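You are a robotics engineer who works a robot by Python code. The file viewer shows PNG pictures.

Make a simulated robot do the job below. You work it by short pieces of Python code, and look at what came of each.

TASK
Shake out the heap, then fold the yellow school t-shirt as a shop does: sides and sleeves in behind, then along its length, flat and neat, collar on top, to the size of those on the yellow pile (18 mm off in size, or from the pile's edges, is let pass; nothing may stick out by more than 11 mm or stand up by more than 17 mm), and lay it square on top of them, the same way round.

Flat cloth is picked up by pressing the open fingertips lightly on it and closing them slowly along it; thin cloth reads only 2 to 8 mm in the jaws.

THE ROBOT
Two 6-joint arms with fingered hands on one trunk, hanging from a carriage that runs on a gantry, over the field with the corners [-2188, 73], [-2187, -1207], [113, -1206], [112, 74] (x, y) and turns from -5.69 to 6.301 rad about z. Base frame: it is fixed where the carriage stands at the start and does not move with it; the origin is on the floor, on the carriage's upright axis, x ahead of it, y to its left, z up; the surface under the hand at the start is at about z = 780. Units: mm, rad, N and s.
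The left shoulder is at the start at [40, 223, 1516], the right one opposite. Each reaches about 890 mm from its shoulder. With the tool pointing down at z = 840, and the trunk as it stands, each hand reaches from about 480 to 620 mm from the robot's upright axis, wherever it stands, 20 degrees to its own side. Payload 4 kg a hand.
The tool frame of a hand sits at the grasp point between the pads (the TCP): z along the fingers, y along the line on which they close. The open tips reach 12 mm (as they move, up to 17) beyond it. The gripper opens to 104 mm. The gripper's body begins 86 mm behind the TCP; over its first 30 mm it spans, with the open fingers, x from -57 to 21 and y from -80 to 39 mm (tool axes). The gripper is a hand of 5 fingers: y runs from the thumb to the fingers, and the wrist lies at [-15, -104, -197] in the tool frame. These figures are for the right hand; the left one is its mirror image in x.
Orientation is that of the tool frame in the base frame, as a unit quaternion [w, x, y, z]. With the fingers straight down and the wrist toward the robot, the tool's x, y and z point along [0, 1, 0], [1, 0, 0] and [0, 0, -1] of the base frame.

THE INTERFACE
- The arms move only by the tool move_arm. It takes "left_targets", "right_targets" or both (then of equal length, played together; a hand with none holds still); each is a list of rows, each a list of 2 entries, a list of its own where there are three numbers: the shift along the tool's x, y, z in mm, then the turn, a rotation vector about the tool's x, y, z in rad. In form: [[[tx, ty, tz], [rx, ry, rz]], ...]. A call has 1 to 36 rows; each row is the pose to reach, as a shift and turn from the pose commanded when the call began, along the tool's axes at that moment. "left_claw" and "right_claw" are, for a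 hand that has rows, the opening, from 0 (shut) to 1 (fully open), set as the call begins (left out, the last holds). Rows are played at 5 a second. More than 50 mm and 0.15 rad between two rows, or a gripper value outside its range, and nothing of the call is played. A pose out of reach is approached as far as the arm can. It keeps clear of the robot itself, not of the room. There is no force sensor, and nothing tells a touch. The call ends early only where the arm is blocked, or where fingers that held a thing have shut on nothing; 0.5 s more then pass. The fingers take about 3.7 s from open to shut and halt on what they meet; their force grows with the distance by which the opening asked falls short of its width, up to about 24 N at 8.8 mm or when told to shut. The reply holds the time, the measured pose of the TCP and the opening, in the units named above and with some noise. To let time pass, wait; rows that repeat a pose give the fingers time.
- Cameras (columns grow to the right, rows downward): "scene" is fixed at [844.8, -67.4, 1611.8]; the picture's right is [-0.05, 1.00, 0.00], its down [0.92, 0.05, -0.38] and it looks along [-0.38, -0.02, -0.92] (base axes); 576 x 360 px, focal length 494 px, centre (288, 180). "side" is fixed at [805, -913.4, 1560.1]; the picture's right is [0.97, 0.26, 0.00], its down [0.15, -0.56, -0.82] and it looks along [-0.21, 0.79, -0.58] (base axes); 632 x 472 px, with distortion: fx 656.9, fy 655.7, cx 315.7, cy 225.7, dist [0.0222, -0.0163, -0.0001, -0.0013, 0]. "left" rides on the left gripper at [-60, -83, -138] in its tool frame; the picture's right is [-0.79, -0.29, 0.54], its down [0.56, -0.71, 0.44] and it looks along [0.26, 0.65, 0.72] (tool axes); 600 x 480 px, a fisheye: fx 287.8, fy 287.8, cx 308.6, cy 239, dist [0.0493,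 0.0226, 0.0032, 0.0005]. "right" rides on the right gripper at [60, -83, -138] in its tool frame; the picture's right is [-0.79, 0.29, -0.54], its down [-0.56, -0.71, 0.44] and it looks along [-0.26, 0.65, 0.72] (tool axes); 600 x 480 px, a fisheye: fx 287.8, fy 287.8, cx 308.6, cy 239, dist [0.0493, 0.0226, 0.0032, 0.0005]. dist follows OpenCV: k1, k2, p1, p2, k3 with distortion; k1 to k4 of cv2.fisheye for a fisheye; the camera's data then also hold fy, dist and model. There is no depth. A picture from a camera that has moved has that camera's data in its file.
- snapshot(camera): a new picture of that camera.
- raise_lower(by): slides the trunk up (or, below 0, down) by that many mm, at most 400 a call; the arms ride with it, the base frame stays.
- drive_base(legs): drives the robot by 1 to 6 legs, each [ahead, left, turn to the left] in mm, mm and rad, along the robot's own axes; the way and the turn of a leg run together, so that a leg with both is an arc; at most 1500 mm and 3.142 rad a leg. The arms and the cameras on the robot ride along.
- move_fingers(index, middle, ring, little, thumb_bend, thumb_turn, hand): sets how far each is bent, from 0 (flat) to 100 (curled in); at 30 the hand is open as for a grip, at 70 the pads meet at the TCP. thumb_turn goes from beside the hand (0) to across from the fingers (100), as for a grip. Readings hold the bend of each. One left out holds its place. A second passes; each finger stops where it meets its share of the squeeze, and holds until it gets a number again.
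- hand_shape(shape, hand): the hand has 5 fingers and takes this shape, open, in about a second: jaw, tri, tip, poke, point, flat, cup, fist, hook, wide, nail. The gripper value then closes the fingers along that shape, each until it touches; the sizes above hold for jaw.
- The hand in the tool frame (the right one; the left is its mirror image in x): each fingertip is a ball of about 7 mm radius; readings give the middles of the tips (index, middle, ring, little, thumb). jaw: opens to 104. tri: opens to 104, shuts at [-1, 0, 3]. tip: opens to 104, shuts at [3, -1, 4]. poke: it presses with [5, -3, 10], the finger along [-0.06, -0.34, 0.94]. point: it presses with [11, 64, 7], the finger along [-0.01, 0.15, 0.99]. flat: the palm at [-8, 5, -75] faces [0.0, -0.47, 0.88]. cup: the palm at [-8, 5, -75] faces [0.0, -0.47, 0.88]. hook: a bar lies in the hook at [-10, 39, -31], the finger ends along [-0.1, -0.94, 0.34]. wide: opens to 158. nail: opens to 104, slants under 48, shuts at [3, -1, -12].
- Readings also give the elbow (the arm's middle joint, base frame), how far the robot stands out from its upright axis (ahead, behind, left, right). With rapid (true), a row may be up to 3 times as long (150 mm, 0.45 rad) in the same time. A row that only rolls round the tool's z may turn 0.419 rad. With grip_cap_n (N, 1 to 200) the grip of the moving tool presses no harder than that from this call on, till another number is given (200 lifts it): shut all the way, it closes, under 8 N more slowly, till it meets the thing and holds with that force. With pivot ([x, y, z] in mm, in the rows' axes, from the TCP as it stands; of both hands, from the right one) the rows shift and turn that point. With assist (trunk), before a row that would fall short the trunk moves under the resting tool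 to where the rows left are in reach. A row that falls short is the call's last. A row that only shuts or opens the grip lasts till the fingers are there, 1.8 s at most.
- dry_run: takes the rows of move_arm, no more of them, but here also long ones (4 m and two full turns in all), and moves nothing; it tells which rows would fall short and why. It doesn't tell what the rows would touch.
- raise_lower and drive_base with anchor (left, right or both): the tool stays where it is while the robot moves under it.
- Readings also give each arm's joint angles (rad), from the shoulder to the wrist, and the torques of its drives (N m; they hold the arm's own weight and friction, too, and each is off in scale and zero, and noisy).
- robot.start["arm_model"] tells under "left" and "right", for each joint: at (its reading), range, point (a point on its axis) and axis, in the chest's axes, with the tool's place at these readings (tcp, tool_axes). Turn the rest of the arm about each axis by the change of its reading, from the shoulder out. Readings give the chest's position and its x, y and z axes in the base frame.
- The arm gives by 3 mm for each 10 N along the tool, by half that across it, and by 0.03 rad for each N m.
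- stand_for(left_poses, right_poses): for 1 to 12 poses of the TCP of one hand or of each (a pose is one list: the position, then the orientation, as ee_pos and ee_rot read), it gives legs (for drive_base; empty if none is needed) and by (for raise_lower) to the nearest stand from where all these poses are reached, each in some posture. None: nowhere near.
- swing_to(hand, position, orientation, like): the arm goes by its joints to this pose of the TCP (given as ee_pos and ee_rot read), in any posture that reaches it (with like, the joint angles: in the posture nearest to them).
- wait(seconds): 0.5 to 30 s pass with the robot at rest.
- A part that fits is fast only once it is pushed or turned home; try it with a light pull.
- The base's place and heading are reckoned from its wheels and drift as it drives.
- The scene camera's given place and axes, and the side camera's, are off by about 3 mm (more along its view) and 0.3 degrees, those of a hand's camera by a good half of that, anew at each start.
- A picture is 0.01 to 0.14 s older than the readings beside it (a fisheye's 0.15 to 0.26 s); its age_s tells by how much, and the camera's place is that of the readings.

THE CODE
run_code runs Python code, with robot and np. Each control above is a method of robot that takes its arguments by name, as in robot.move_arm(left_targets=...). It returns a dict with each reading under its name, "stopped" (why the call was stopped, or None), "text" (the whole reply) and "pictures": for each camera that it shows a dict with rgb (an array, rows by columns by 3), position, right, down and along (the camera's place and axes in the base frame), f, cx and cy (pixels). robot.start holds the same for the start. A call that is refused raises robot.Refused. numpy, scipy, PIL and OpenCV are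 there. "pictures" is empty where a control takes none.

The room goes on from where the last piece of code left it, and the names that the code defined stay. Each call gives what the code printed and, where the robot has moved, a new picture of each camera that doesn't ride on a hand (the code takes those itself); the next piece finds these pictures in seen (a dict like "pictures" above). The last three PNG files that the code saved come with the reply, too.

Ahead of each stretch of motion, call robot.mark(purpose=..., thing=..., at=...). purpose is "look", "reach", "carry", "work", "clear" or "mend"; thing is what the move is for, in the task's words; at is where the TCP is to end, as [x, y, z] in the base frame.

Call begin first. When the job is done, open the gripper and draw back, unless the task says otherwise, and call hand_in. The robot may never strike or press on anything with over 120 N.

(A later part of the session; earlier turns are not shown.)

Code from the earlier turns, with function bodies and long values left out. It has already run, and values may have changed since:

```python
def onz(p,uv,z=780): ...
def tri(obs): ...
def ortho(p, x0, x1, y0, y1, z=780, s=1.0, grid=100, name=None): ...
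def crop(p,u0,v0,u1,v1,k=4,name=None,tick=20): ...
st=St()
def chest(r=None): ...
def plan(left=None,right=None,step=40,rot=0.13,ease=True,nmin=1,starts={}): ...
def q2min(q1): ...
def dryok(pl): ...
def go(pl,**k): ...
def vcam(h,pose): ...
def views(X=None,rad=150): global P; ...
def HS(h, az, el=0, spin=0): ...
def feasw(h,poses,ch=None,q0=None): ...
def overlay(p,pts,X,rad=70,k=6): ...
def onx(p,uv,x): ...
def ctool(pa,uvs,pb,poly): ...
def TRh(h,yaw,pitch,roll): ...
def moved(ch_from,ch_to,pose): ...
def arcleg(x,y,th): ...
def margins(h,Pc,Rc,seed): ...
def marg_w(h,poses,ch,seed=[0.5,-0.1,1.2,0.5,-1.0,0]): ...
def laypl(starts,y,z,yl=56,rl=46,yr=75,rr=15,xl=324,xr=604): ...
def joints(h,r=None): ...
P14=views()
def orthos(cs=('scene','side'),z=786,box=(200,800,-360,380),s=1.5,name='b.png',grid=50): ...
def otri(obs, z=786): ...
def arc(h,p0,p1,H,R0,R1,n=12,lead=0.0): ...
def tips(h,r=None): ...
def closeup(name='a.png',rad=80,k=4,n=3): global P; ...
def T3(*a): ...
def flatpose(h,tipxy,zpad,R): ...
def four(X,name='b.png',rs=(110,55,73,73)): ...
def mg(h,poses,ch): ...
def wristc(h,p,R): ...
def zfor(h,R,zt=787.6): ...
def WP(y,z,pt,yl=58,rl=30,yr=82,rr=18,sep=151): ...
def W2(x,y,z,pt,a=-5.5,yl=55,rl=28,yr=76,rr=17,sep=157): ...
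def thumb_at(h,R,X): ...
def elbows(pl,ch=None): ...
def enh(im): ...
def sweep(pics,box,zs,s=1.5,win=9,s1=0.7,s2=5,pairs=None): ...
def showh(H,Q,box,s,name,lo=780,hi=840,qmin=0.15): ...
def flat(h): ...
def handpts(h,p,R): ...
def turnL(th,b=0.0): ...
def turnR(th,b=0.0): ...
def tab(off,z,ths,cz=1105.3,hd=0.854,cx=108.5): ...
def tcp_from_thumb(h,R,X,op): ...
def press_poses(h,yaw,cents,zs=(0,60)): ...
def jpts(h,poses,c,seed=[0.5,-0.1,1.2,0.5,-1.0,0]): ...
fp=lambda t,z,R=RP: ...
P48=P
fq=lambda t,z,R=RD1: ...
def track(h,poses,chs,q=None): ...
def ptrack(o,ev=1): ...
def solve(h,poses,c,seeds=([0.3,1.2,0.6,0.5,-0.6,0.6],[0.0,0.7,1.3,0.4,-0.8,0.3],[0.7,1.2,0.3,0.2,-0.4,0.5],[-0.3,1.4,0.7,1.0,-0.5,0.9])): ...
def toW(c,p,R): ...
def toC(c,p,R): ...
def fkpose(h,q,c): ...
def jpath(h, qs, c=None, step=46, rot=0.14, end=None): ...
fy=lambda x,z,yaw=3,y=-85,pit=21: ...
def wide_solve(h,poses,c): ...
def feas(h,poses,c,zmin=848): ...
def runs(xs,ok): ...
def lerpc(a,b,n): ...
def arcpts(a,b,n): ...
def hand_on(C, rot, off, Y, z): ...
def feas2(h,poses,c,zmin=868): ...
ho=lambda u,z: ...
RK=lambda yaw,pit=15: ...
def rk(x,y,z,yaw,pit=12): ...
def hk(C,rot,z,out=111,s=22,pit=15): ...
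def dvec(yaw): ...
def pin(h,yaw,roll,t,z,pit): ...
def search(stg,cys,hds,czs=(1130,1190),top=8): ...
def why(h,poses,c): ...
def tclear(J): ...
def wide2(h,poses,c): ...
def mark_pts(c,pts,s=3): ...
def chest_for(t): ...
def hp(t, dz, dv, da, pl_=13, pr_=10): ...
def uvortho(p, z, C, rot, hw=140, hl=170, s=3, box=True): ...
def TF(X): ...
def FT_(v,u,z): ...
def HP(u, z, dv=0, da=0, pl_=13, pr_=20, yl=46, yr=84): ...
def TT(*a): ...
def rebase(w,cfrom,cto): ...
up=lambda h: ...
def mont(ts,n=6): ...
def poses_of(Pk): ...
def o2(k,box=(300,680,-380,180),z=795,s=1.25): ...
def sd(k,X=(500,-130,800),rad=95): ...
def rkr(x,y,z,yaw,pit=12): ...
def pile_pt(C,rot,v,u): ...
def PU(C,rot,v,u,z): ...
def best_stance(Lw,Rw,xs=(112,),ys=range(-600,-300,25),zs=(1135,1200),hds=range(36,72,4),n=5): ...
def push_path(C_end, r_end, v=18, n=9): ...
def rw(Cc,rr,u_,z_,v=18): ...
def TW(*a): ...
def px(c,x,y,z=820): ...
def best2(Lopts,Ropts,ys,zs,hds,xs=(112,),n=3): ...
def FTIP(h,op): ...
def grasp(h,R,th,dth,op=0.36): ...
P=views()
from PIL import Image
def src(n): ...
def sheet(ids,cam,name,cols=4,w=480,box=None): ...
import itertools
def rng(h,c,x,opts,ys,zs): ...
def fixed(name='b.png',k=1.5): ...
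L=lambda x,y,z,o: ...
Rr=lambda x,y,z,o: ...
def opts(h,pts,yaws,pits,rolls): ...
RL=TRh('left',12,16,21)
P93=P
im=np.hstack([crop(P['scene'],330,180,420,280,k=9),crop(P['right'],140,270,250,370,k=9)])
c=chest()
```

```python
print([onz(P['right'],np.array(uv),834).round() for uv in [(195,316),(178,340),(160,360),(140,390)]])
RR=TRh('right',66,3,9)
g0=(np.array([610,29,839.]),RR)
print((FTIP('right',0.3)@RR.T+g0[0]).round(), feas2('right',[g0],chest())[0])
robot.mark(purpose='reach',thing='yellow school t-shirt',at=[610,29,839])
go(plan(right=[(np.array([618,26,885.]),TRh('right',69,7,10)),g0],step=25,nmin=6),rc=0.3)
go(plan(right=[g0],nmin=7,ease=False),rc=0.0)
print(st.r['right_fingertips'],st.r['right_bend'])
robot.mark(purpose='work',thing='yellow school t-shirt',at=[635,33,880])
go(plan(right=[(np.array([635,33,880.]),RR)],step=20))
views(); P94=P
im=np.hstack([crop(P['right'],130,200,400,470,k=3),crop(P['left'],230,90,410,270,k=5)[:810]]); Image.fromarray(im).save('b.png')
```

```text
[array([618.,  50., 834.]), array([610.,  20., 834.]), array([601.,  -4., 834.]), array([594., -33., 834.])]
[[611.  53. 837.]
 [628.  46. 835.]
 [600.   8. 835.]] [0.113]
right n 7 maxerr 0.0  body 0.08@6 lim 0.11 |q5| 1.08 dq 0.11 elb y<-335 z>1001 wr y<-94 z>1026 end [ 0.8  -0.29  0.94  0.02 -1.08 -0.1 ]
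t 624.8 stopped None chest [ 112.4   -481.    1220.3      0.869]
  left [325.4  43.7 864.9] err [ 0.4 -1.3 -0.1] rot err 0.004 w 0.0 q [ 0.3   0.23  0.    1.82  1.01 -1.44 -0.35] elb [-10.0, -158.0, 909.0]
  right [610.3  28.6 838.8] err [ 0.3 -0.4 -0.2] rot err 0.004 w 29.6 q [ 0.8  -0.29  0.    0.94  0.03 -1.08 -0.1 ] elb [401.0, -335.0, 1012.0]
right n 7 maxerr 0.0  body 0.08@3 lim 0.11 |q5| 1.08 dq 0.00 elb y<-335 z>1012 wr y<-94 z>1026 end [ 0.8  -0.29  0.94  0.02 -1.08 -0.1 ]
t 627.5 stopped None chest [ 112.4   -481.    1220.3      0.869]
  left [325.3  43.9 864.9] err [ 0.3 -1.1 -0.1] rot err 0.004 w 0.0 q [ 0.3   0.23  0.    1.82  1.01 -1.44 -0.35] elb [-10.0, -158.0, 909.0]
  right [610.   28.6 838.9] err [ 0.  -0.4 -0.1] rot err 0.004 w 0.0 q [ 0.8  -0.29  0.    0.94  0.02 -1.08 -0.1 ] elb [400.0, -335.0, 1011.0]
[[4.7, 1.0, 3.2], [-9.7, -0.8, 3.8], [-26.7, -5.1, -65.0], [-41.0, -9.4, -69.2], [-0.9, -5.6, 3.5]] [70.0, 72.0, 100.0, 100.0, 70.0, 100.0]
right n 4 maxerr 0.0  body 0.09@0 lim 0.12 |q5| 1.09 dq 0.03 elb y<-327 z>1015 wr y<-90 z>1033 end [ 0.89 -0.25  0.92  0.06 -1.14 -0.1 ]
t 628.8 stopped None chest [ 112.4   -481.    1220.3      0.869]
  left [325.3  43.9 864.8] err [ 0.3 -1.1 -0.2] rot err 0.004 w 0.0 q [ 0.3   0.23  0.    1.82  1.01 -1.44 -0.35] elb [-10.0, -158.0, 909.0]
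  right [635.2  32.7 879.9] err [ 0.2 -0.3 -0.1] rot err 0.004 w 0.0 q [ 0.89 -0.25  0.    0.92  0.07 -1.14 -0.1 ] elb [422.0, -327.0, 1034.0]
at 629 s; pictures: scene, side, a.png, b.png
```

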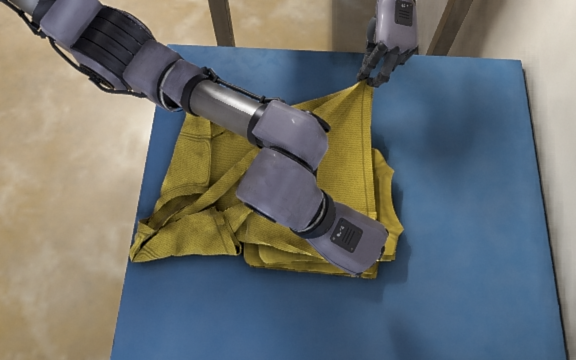

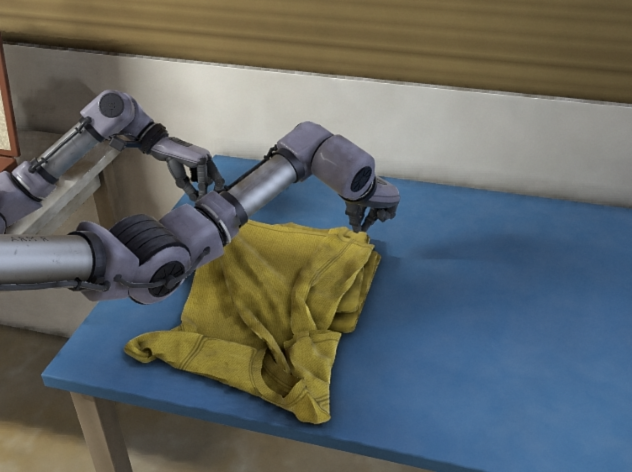

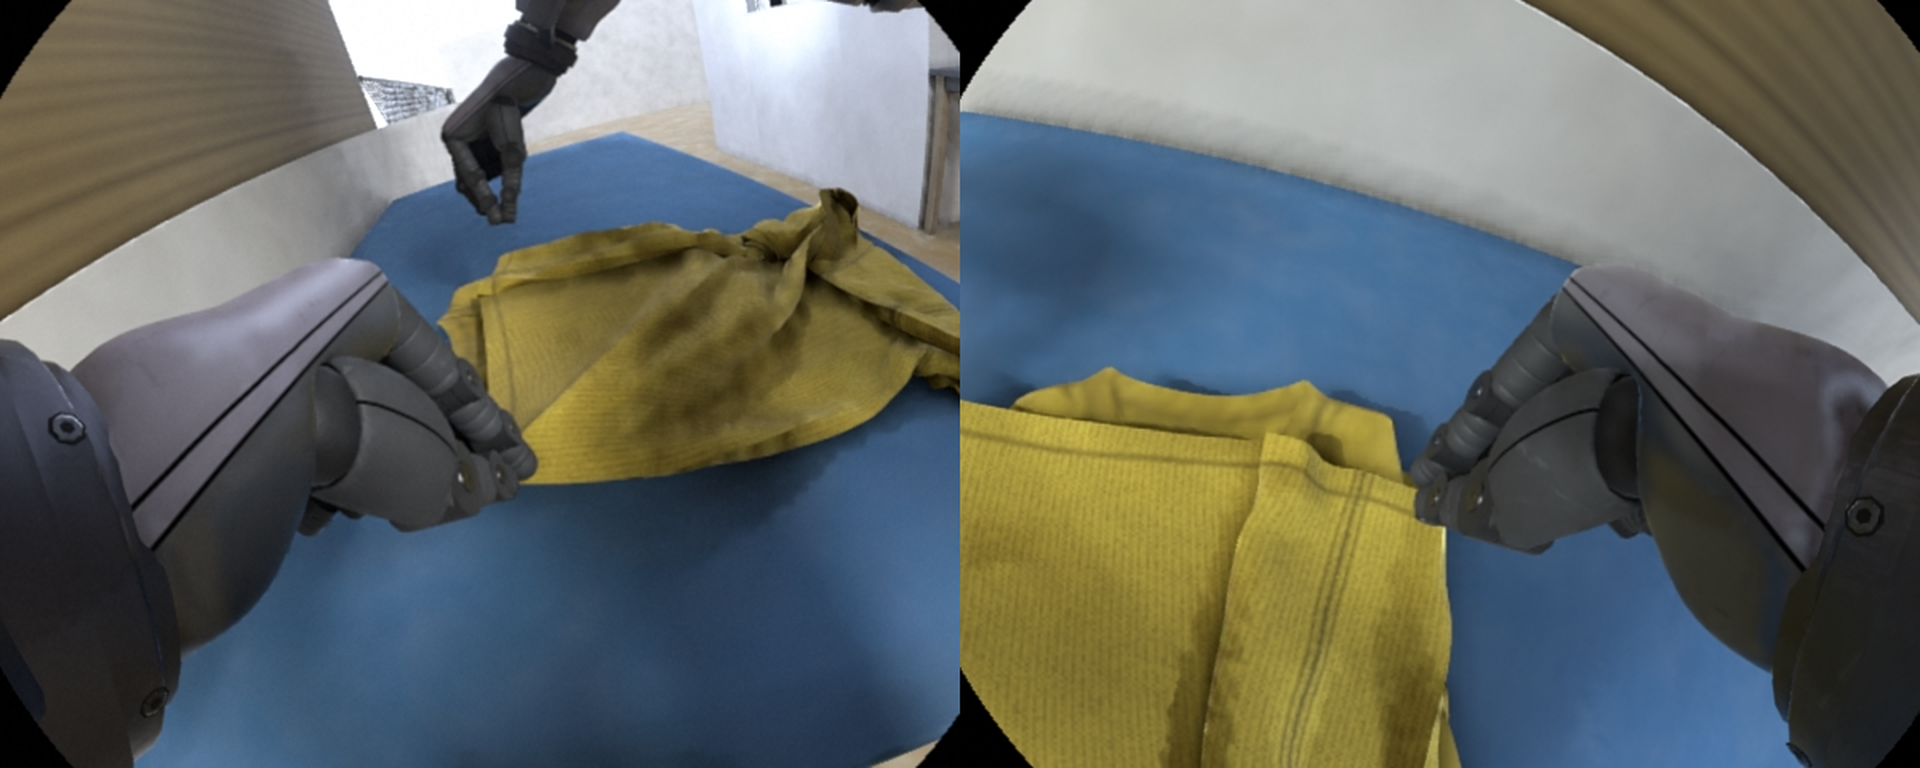

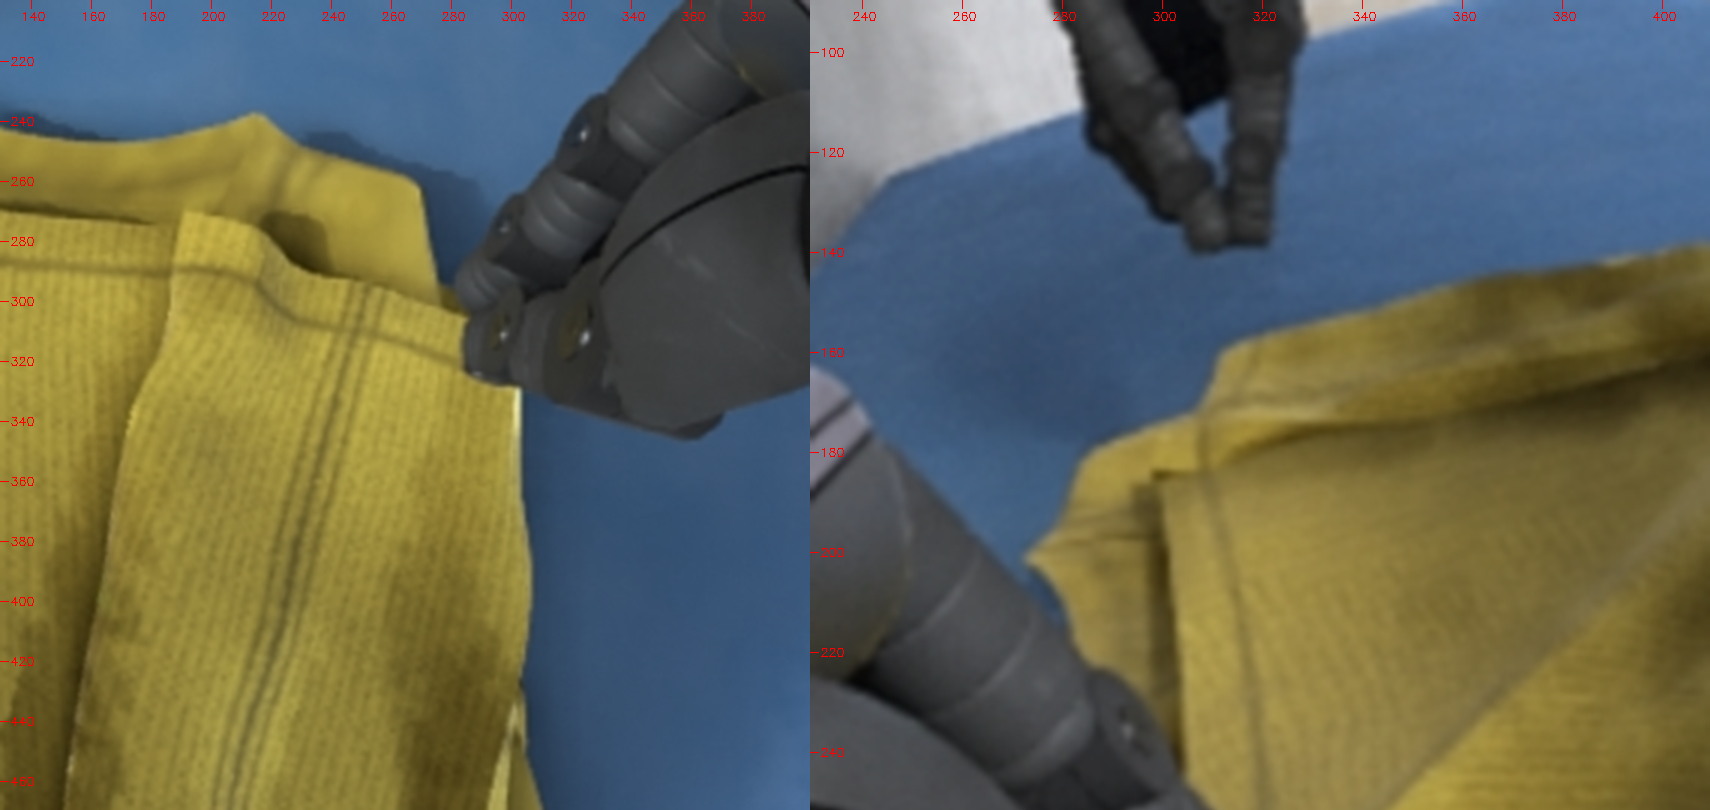

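```python
print(tri([(P93['right'],(195,316)),(P['right'],(253,294)),(P['left'],(307,171))]))
print(tri([(P93['right'],(190,325)),(P['right'],(249,310))]))
print(tri([(P93['right'],(153,288)),(P['right'],(191,270)),(P['left'],(298,184))]))
print('T peak',tri([(P93['right'],(183,277)),(P['right'],(215,238)),(P['left'],(273,201))]))
print('T corner',tri([(P93['right'],(219,299)),(P['right'],(269,263)),(P['left'],(285,180))]))
print('outer',tri([(P93['right'],(236,337)),(P['left'],(312,160))]))
print(tri([(P['side'],(353,239)),(P93['scene'],(370,241))]))
```

```text
(array([617.9,  54.4, 830. ]), [1.2, 0.9, 0.3])
(array([615.7,  43.4, 827.2]), [0.1, 0.1])
(array([570.8,  66.7, 833.3]), [0.8, 0.2, 0.6])
T peak (array([590.1, 114.4, 810.6]), [1.0, 1.1, 0.2])
T corner (array([636.6,  93.7, 818.2]), [0.1, 1.4, 1.5])
outer (array([660.1,  44.7, 829.8]), [0.9, 0.9])
(array([622.4,  54.7, 833.4]), [1.1, 1.1])
at 629 s; pictures: none, as the robot has not moved
```

```python
g0=(np.array([612,33,832.5]),RR)
robot.mark(purpose='mend',thing='yellow school t-shirt',at=[612,33,832])
go(plan(right=[(np.array([614,33,858.]),RR),g0],step=25,nmin=7),rc=0.3)
print(tips('right'))
go(plan(right=[g0],nmin=7,ease=False),rc=0.0)
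print(st.r['right_fingertips'],st.r['right_bend'])
robot.mark(purpose='work',thing='yellow school t-shirt',at=[635,33,880])
go(plan(right=[(np.array([635,35,880.]),RR)],step=20))
views(); P94=P
im=np.hstack([crop(P['right'],130,200,400,470,k=3),crop(P['left'],230,90,410,270,k=5)[:810]]); Image.fromarray(im).save('b.png')
```

```text
right n 7 maxerr 0.0  body 0.08@4 lim 0.11 |q5| 1.04 dq 0.03 elb y<-327 z>1016 wr y<-90 z>1019 end [ 0.82 -0.28  0.89  0.03 -1.04 -0.1 ]
t 630.8 stopped None chest [ 112.6   -480.8   1220.5      0.869]
  left [325.6  44.1 865.1] err [ 0.6 -0.9  0.1] rot err 0.001 w 0.0 q [ 0.3   0.23  0.    1.82  1.01 -1.44 -0.35] elb [-10.0, -158.0, 909.0]
  right [612.5  33.  835.6] err [0.5 0.  3.1] rot err 0.004 w 30.8 q [ 0.82 -0.28  0.    0.9   0.03 -1.05 -0.1 ] elb [404.0, -333.0, 1016.0]
[[614.1  55.8 833.5]
 [629.7  49.7 831.7]
 [601.   10.6 831.4]]
right n 7 maxerr 0.0  body 0.09@1 lim 0.12 |q5| 1.04 dq 0.01 elb y<-333 z>1016 wr y<-90 z>1019 end [ 0.81 -0.28  0.89  0.03 -1.04 -0.1 ]
t 634.0 stopped None chest [ 112.6   -480.8   1220.3      0.869]
  left [325.6  44.1 865. ] err [ 0.6 -0.9  0. ] rot err 0.004 w 0.0 q [ 0.3   0.23  0.    1.82  1.01 -1.44 -0.35] elb [-10.0, -158.0, 909.0]
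  right [612.8  33.3 834.9] err [0.8 0.3 2.4] rot err 0.002 w 0.0 q [ 0.82 -0.28  0.    0.89  0.03 -1.05 -0.1 ] elb [404.0, -332.0, 1017.0]
[[5.0, -1.0, 3.0], [-9.6, -1.7, 2.7], [-27.8, -5.1, -66.5], [-43.3, -6.6, -69.9], [0.0, -14.0, 2.6]] [71.0, 73.0, 100.0, 100.0, 65.0, 100.0]
right n 4 maxerr 0.0  body 0.09@0 lim 0.12 |q5| 1.06 dq 0.03 elb y<-325 z>1018 wr y<-88 z>1027 end [ 0.9  -0.26  0.9   0.06 -1.13 -0.1 ]
t 635.2 stopped None chest [ 112.4   -480.9   1220.3      0.869]
  left [325.4  44.  865. ] err [ 0.4 -1.   0. ] rot err 0.004 w 0.0 q [ 0.3   0.23  0.    1.82  1.01 -1.44 -0.35] elb [-10.0, -158.0, 909.0]
  right [634.8  34.6 879.8] err [-0.2 -0.4 -0.2] rot err 0.004 w 0.0 q [ 0.9  -0.25  0.    0.9   0.06 -1.13 -0.09] elb [423.0, -325.1, 1036.0]
at 635 s; pictures: scene, side, a.png, b.png
```

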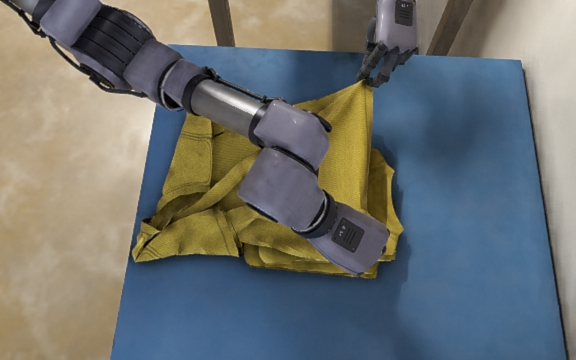

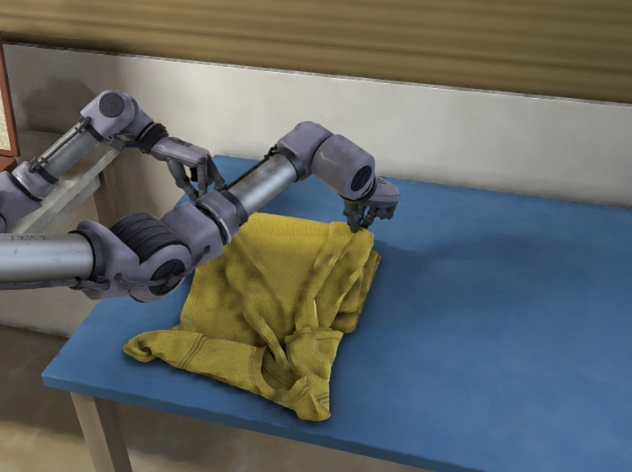

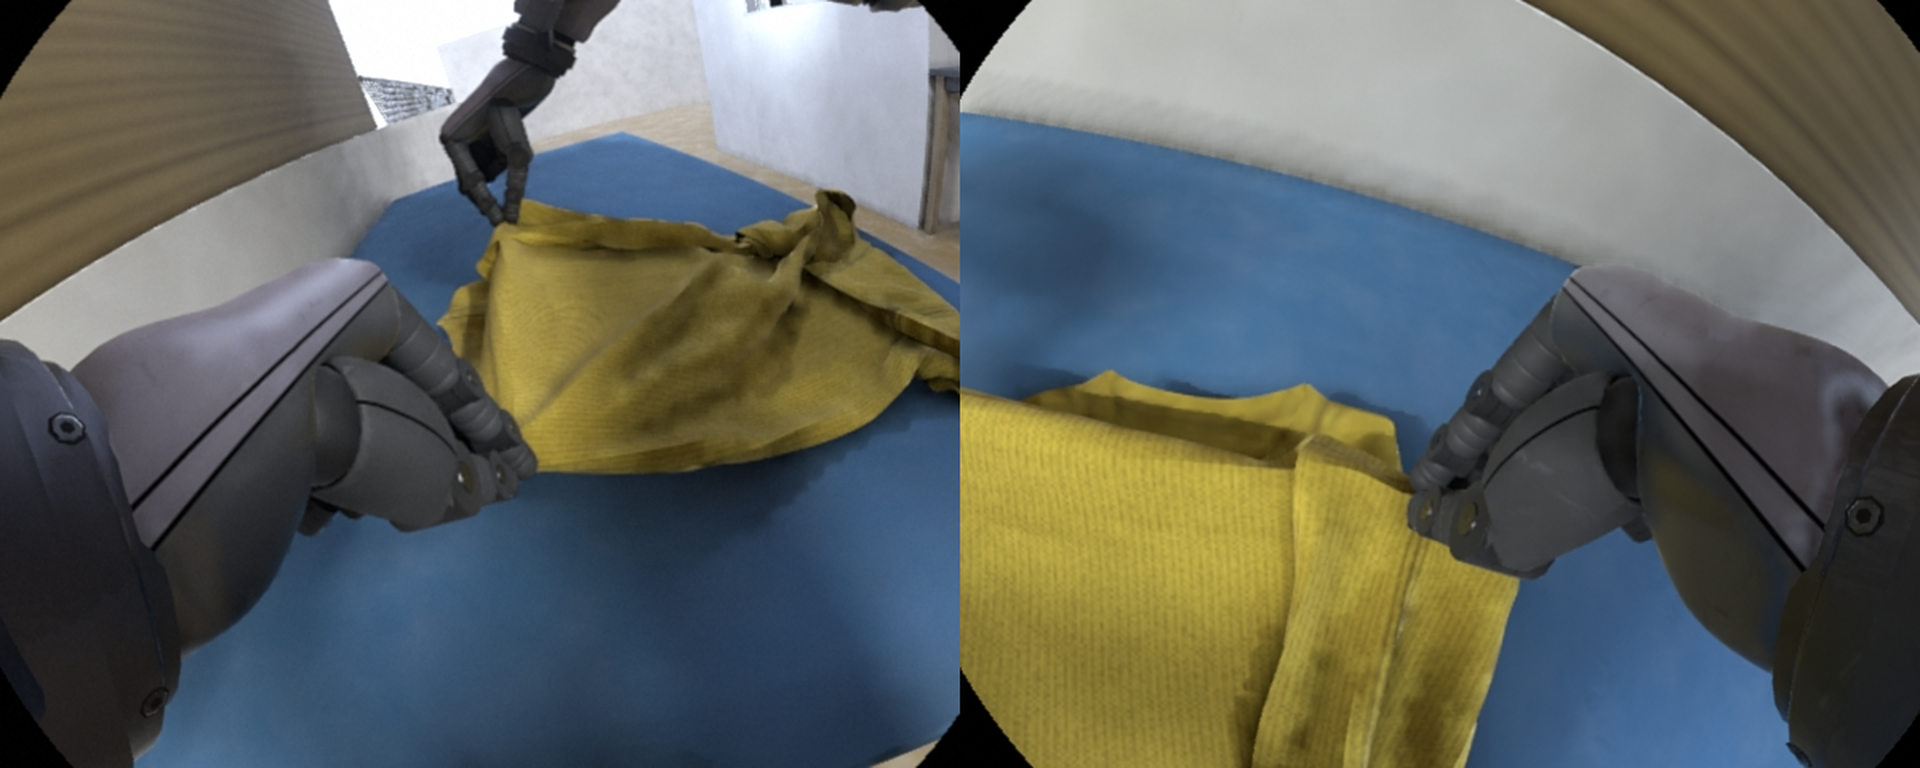

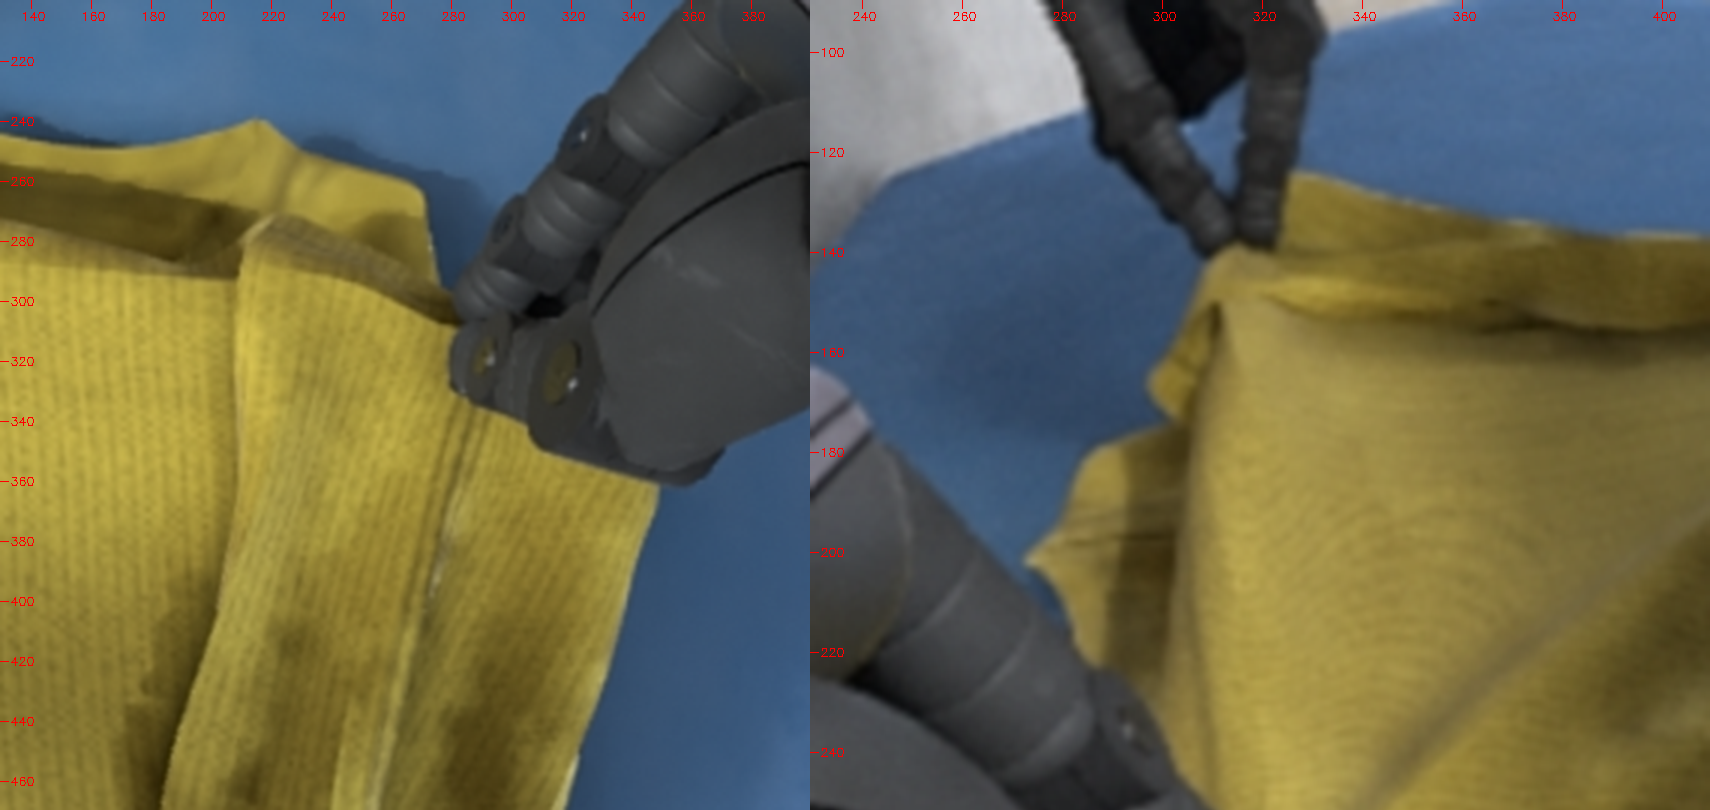

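```python
robot.mark(purpose='mend',thing='yellow school t-shirt',at=[600,25,885])
go(plan(right=[(np.array([616,40,850.]),RR)],step=20))
go(plan(right=[(np.array([615,39,852.]),RR),(np.array([600,25,890.]),RR)],step=20,nmin=7),rc=0.3)
views(); P95=P
im=np.hstack([crop(P['right'],160,200,430,470,k=3),crop(P['left'],230,90,410,270,k=5)[:810]]); Image.fromarray(im).save('b.png')
```

```text
right n 2 maxerr 0.0  body 0.10@1 lim 0.12 |q5| 1.06 dq 0.04 elb y<-326 z>1027 wr y<-83 z>1037 end [ 0.86 -0.28  0.87  0.03 -1.06 -0.09]
t 636.2 stopped None chest [ 112.4   -480.9   1220.4      0.869]
  left [325.4  44.  865. ] err [ 0.4 -1.   0. ] rot err 0.004 w 0.0 q [ 0.3   0.23  0.    1.82  1.01 -1.44 -0.35] elb [-10.0, -158.0, 909.0]
  right [616.1  40.  850.1] err [0.1 0.  0.1] rot err 0.004 w 0.0 q [ 0.86 -0.28  0.    0.87  0.03 -1.06 -0.09] elb [409.0, -327.0, 1027.0]
right n 7 maxerr 0.0  body 0.04@6 lim 0.08 |q5| 1.08 dq 0.04 elb y<-327 z>1013 wr y<-85 z>1040 end [ 0.79 -0.32  1.1  -0.02 -1.24 -0.08]
t 637.9 stopped None chest [ 112.3   -481.    1220.3      0.869]
  left [325.3  43.9 864.9] err [ 0.3 -1.1 -0.1] rot err 0.004 w 0.0 q [ 0.3   0.23  0.    1.82  1.01 -1.44 -0.35] elb [-10.0, -158.0, 909.0]
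  right [599.7  25.2 889.7] err [-0.3  0.2 -0.3] rot err 0.004 w 30.8 q [ 0.8  -0.32  0.    1.1  -0.01 -1.24 -0.08] elb [390.0, -330.0, 1013.0]
at 638 s; pictures: scene, side, a.png, b.png
```

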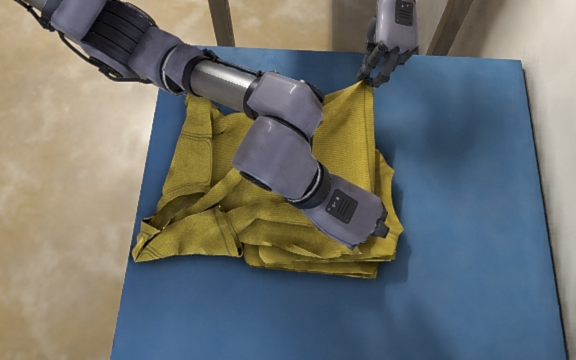

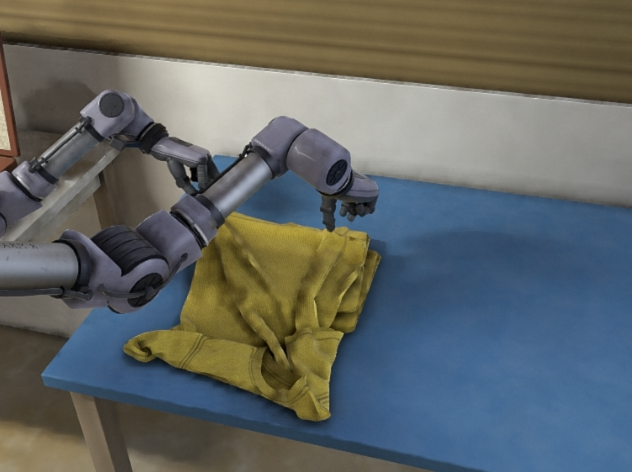

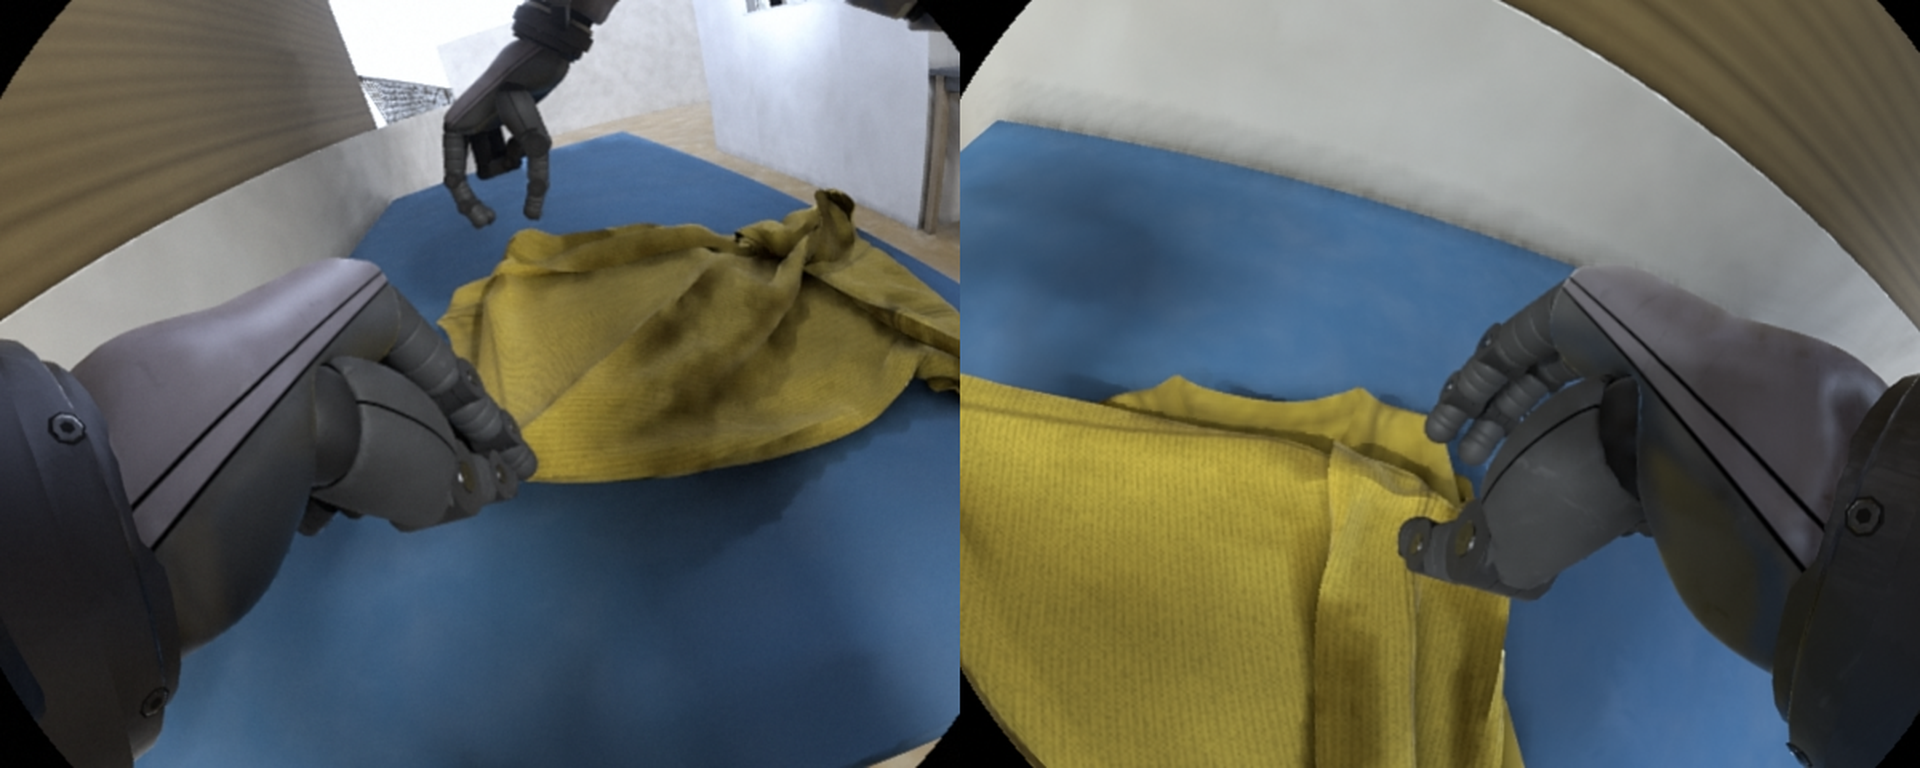

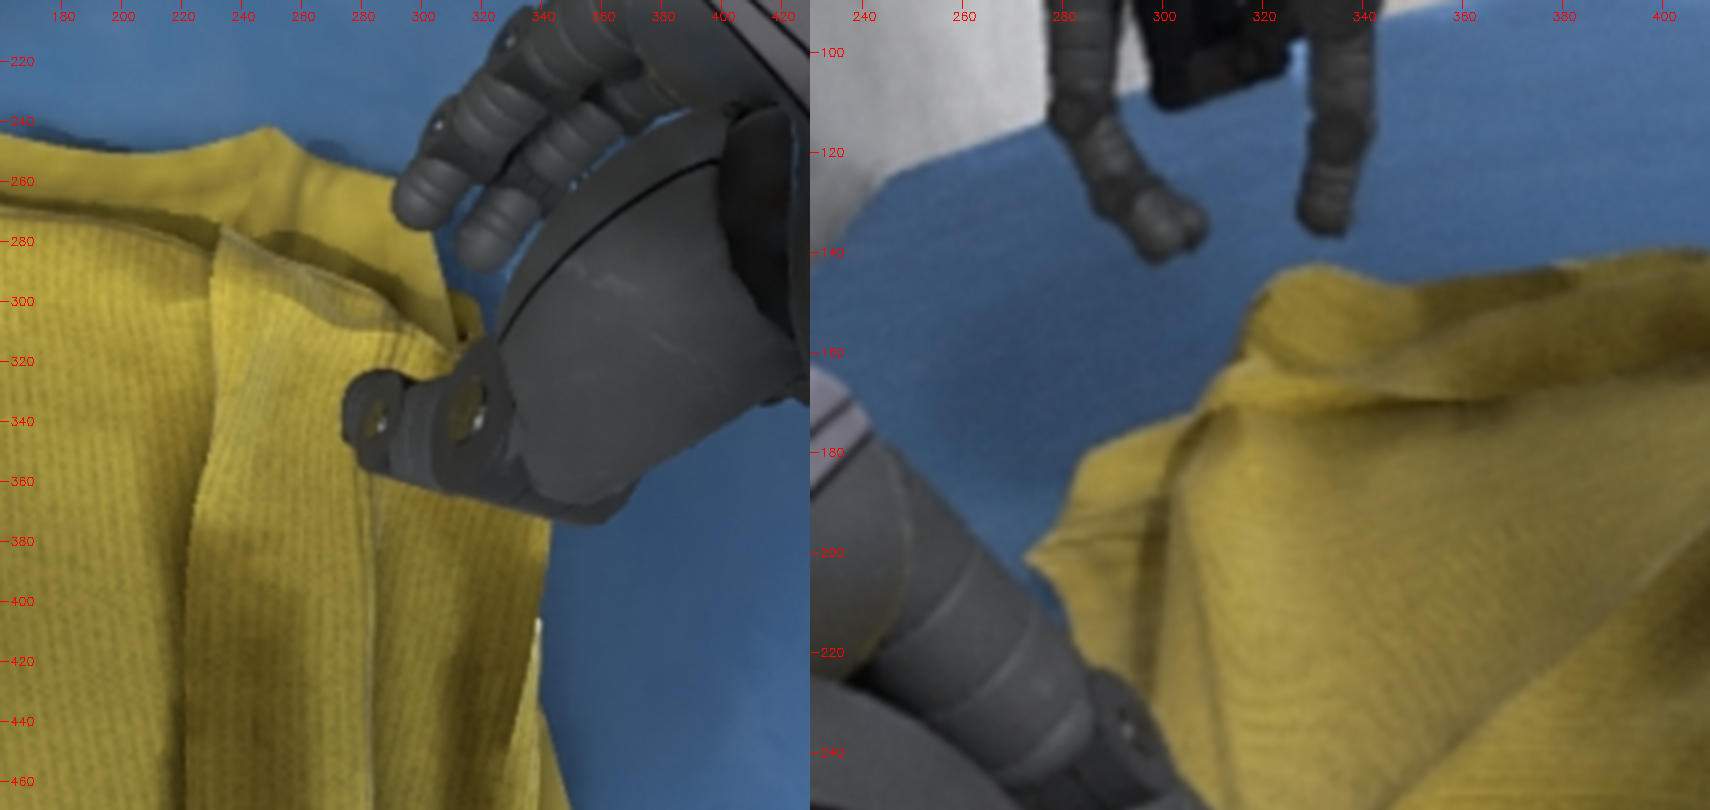

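```python
c=chest()
for cz in (1380,1450):
    c2=(c[0],c[1],cz,c[3]); print('chest z',cz)
    for X in [(450,0,1330),(420,20,1330)]:
        best=[]
        for o in itertools.product((0,12,25,40),(10,25,40,55),(20,35,50)):
            best.append((round(float(feas2('left',[(np.array(X,float),TRh('left',*o))],c2)[0][0]),2),o))
        best.sort(reverse=True); print(' L',X,best[:6])
    for X in [(540,40,1000),(500,-40,1000),(480,80,1000)]:
        best=[]
        for o in itertools.product((60,80,100,120),(0,20,40,60),(0,30,60,90)):
            best.append((round(float(feas2('right',[(np.array(X,float),TRh('right',*o))],c2)[0][0]),2),o))
        best.sort(reverse=True); print(' R',X,best[:6])
for i in (8,9,10):
    print(i,poses_of(globals()['P%d'%i]))
sheet([5,6,7,8,9,10],'side','a.png',cols=3,w=632)
```

```text
chest z 1380
 L (450, 0, 1330) [(0.49, (25, 55, 50)), (0.49, (12, 55, 35)), (0.48, (0, 55, 20)), (0.48, (0, 40, 35)), (0.46, (25, 40, 50)), (0.44, (12, 40, 35))]
 L (420, 20, 1330) [(0.58, (25, 40, 50)), (0.58, (12, 40, 35)), (0.5, (25, 25, 50)), (0.49, (0, 40, 20)), (0.47, (0, 55, 20)), (0.45, (12, 40, 20))]
 R (540, 40, 1000) [(0.32, (120, 40, 0)), (0.31, (60, 20, 60)), (0.28, (80, 40, 30)), (0.27, (60, 0, 60)), (0.25, (100, 60, 0)), (0.21, (120, 20, 0))]
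 R (500, -40, 1000) [(0.39, (80, 20, 60)), (0.38, (100, 40, 30)), (0.34, (80, 0, 60)), (0.33, (60, 40, 60)), (0.32, (120, 40, 0)), (0.32, (100, 60, 0))]
 R (480, 80, 1000) [(0.21, (60, 40, 60)), (0.19, (120, 40, 0)), (0.18, (60, 20, 60)), (0.14, (60, 0, 60)), (0.13, (100, 60, 0)), (0.1, (80, 60, 30))]
chest z 1450
 L (450, 0, 1330) [(0.48, (12, 55, 35)), (0.48, (0, 55, 20)), (0.48, (0, 40, 35)), (0.46, (25, 40, 50)), (0.45, (12, 40, 35)), (0.44, (12, 25, 50))]
 L (420, 20, 1330) [(0.58, (12, 40, 35)), (0.55, (25, 25, 50)), (0.55, (0, 40, 20)), (0.53, (25, 40, 50)), (0.46, (25, 55, 35)), (0.46, (25, 40, 35))]
 R (540, 40, 1000) [(0.33, (80, 40, 30)), (0.25, (100, 40, 0)), (0.25, (80, 20, 30)), (0.14, (100, 20, 0)), (0.12, (60, 0, 30)), (0.07, (100, 0, 0))]
 R (500, -40, 1000) [(0.39, (100, 40, 30)), (0.35, (80, 0, 60)), (0.35, (60, 20, 60)), (0.34, (120, 40, 0)), (0.32, (80, 40, 30)), (0.31, (100, 20, 30))]
 R (480, 80, 1000) [(0.21, (80, 40, 30)), (0.13, (80, 20, 30)), (-0.01, (100, 40, 0)), (-0.29, (80, 60, 0)), (-0.3, (60, 40, 30)), (-0.84, (60, 40, 0))]
8 {'right': (array([ 678., -153., 1143.]), array([ 53.,  -0., 100.]))}
9 {'right': (array([ 599., -140., 1150.]), array([45.,  0., 98.]))}
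10 {'left': (array([ 688.,   29., 1320.]), array([-0., -0., 55.])), 'right': (array([ 688., -249., 1320.]), array([ 0., -0., 55.]))}
at 638 s; pictures: a.png
```

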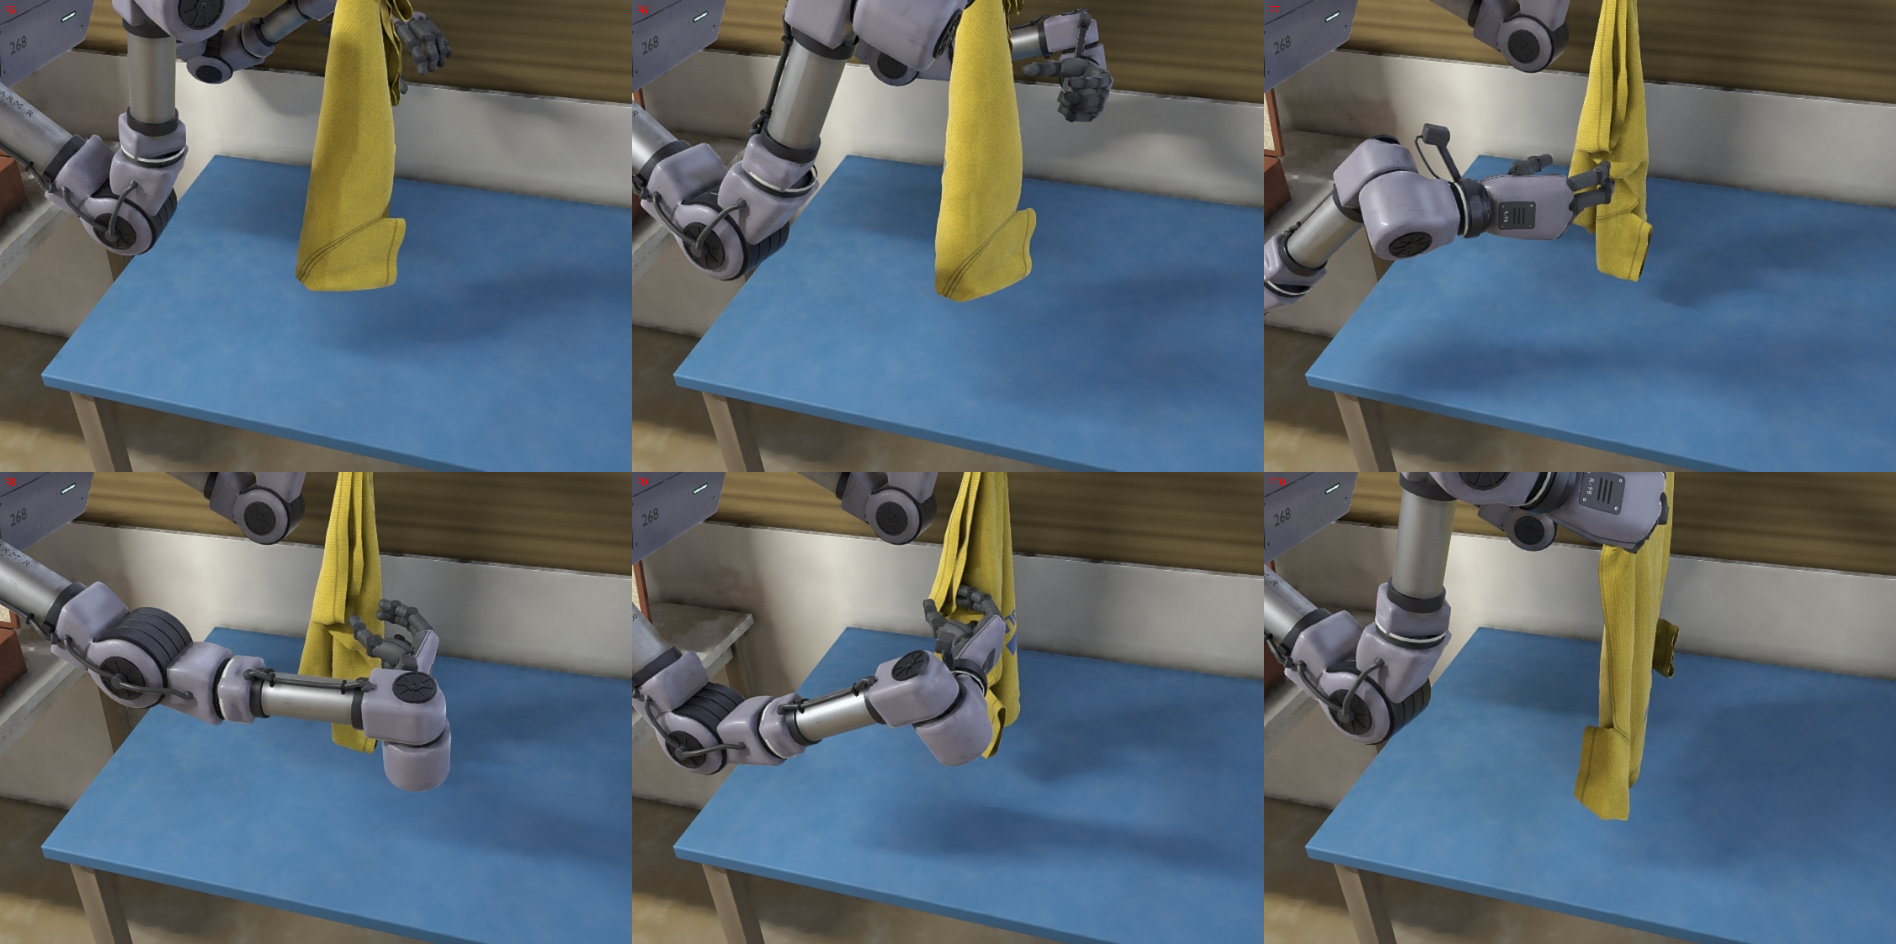

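```python
robot.mark(purpose='mend',thing='yellow school t-shirt',at=[440,20,1120])
pl=plan(left=[(np.array([365,38,975.]),TRh('left',12,20,25)),(np.array([440,20,1120.]),TRh('left',12,28,32))],right=[(np.array([660,-30,940.]),TRh('right',75,15,18)),(np.array([690,-90,960.]),TRh('right',85,25,25))],step=28)
go(pl)
views(); P96=P
im=np.hstack([crop(P['left'],180,200,450,470,k=3),crop(P['side'],170,90,440,360,k=3)]); Image.fromarray(im).save('b.png')
```

```text
left n 12 maxerr 0.0  body 0.40@11 lim 0.39 |q5| 1.45 dq 0.05 elb y<-99 z>911 wr y<102 z>1017 end [ 0.76  0.04  1.82  1.07 -1.61  0.03]
right n 12 maxerr 0.0  body 0.07@0 lim 0.11 |q5| 1.26 dq 0.14 elb y<-336 z>988 wr y<-110 z>1072 end [ 0.73  0.24  1.35  1.15 -1.37 -0.45]
t 640.8 stopped None chest [ 112.2   -481.    1220.3      0.869]
  left [ 440.2   19.4 1120.3] err [ 0.2 -0.6  0.3] rot err 0.008 w 0.0 q [ 0.76  0.04  0.    1.83  1.06 -1.61  0.03] elb [125.0, -100.0, 992.0]
  right [690.1 -90.3 959.4] err [ 0.1 -0.3 -0.6] rot err 0.004 w 30.8 q [ 0.73  0.24  0.    1.35  1.15 -1.37 -0.45] elb [528.0, -459.0, 991.0]
at 641 s; pictures: scene, side, a.png, b.png
```

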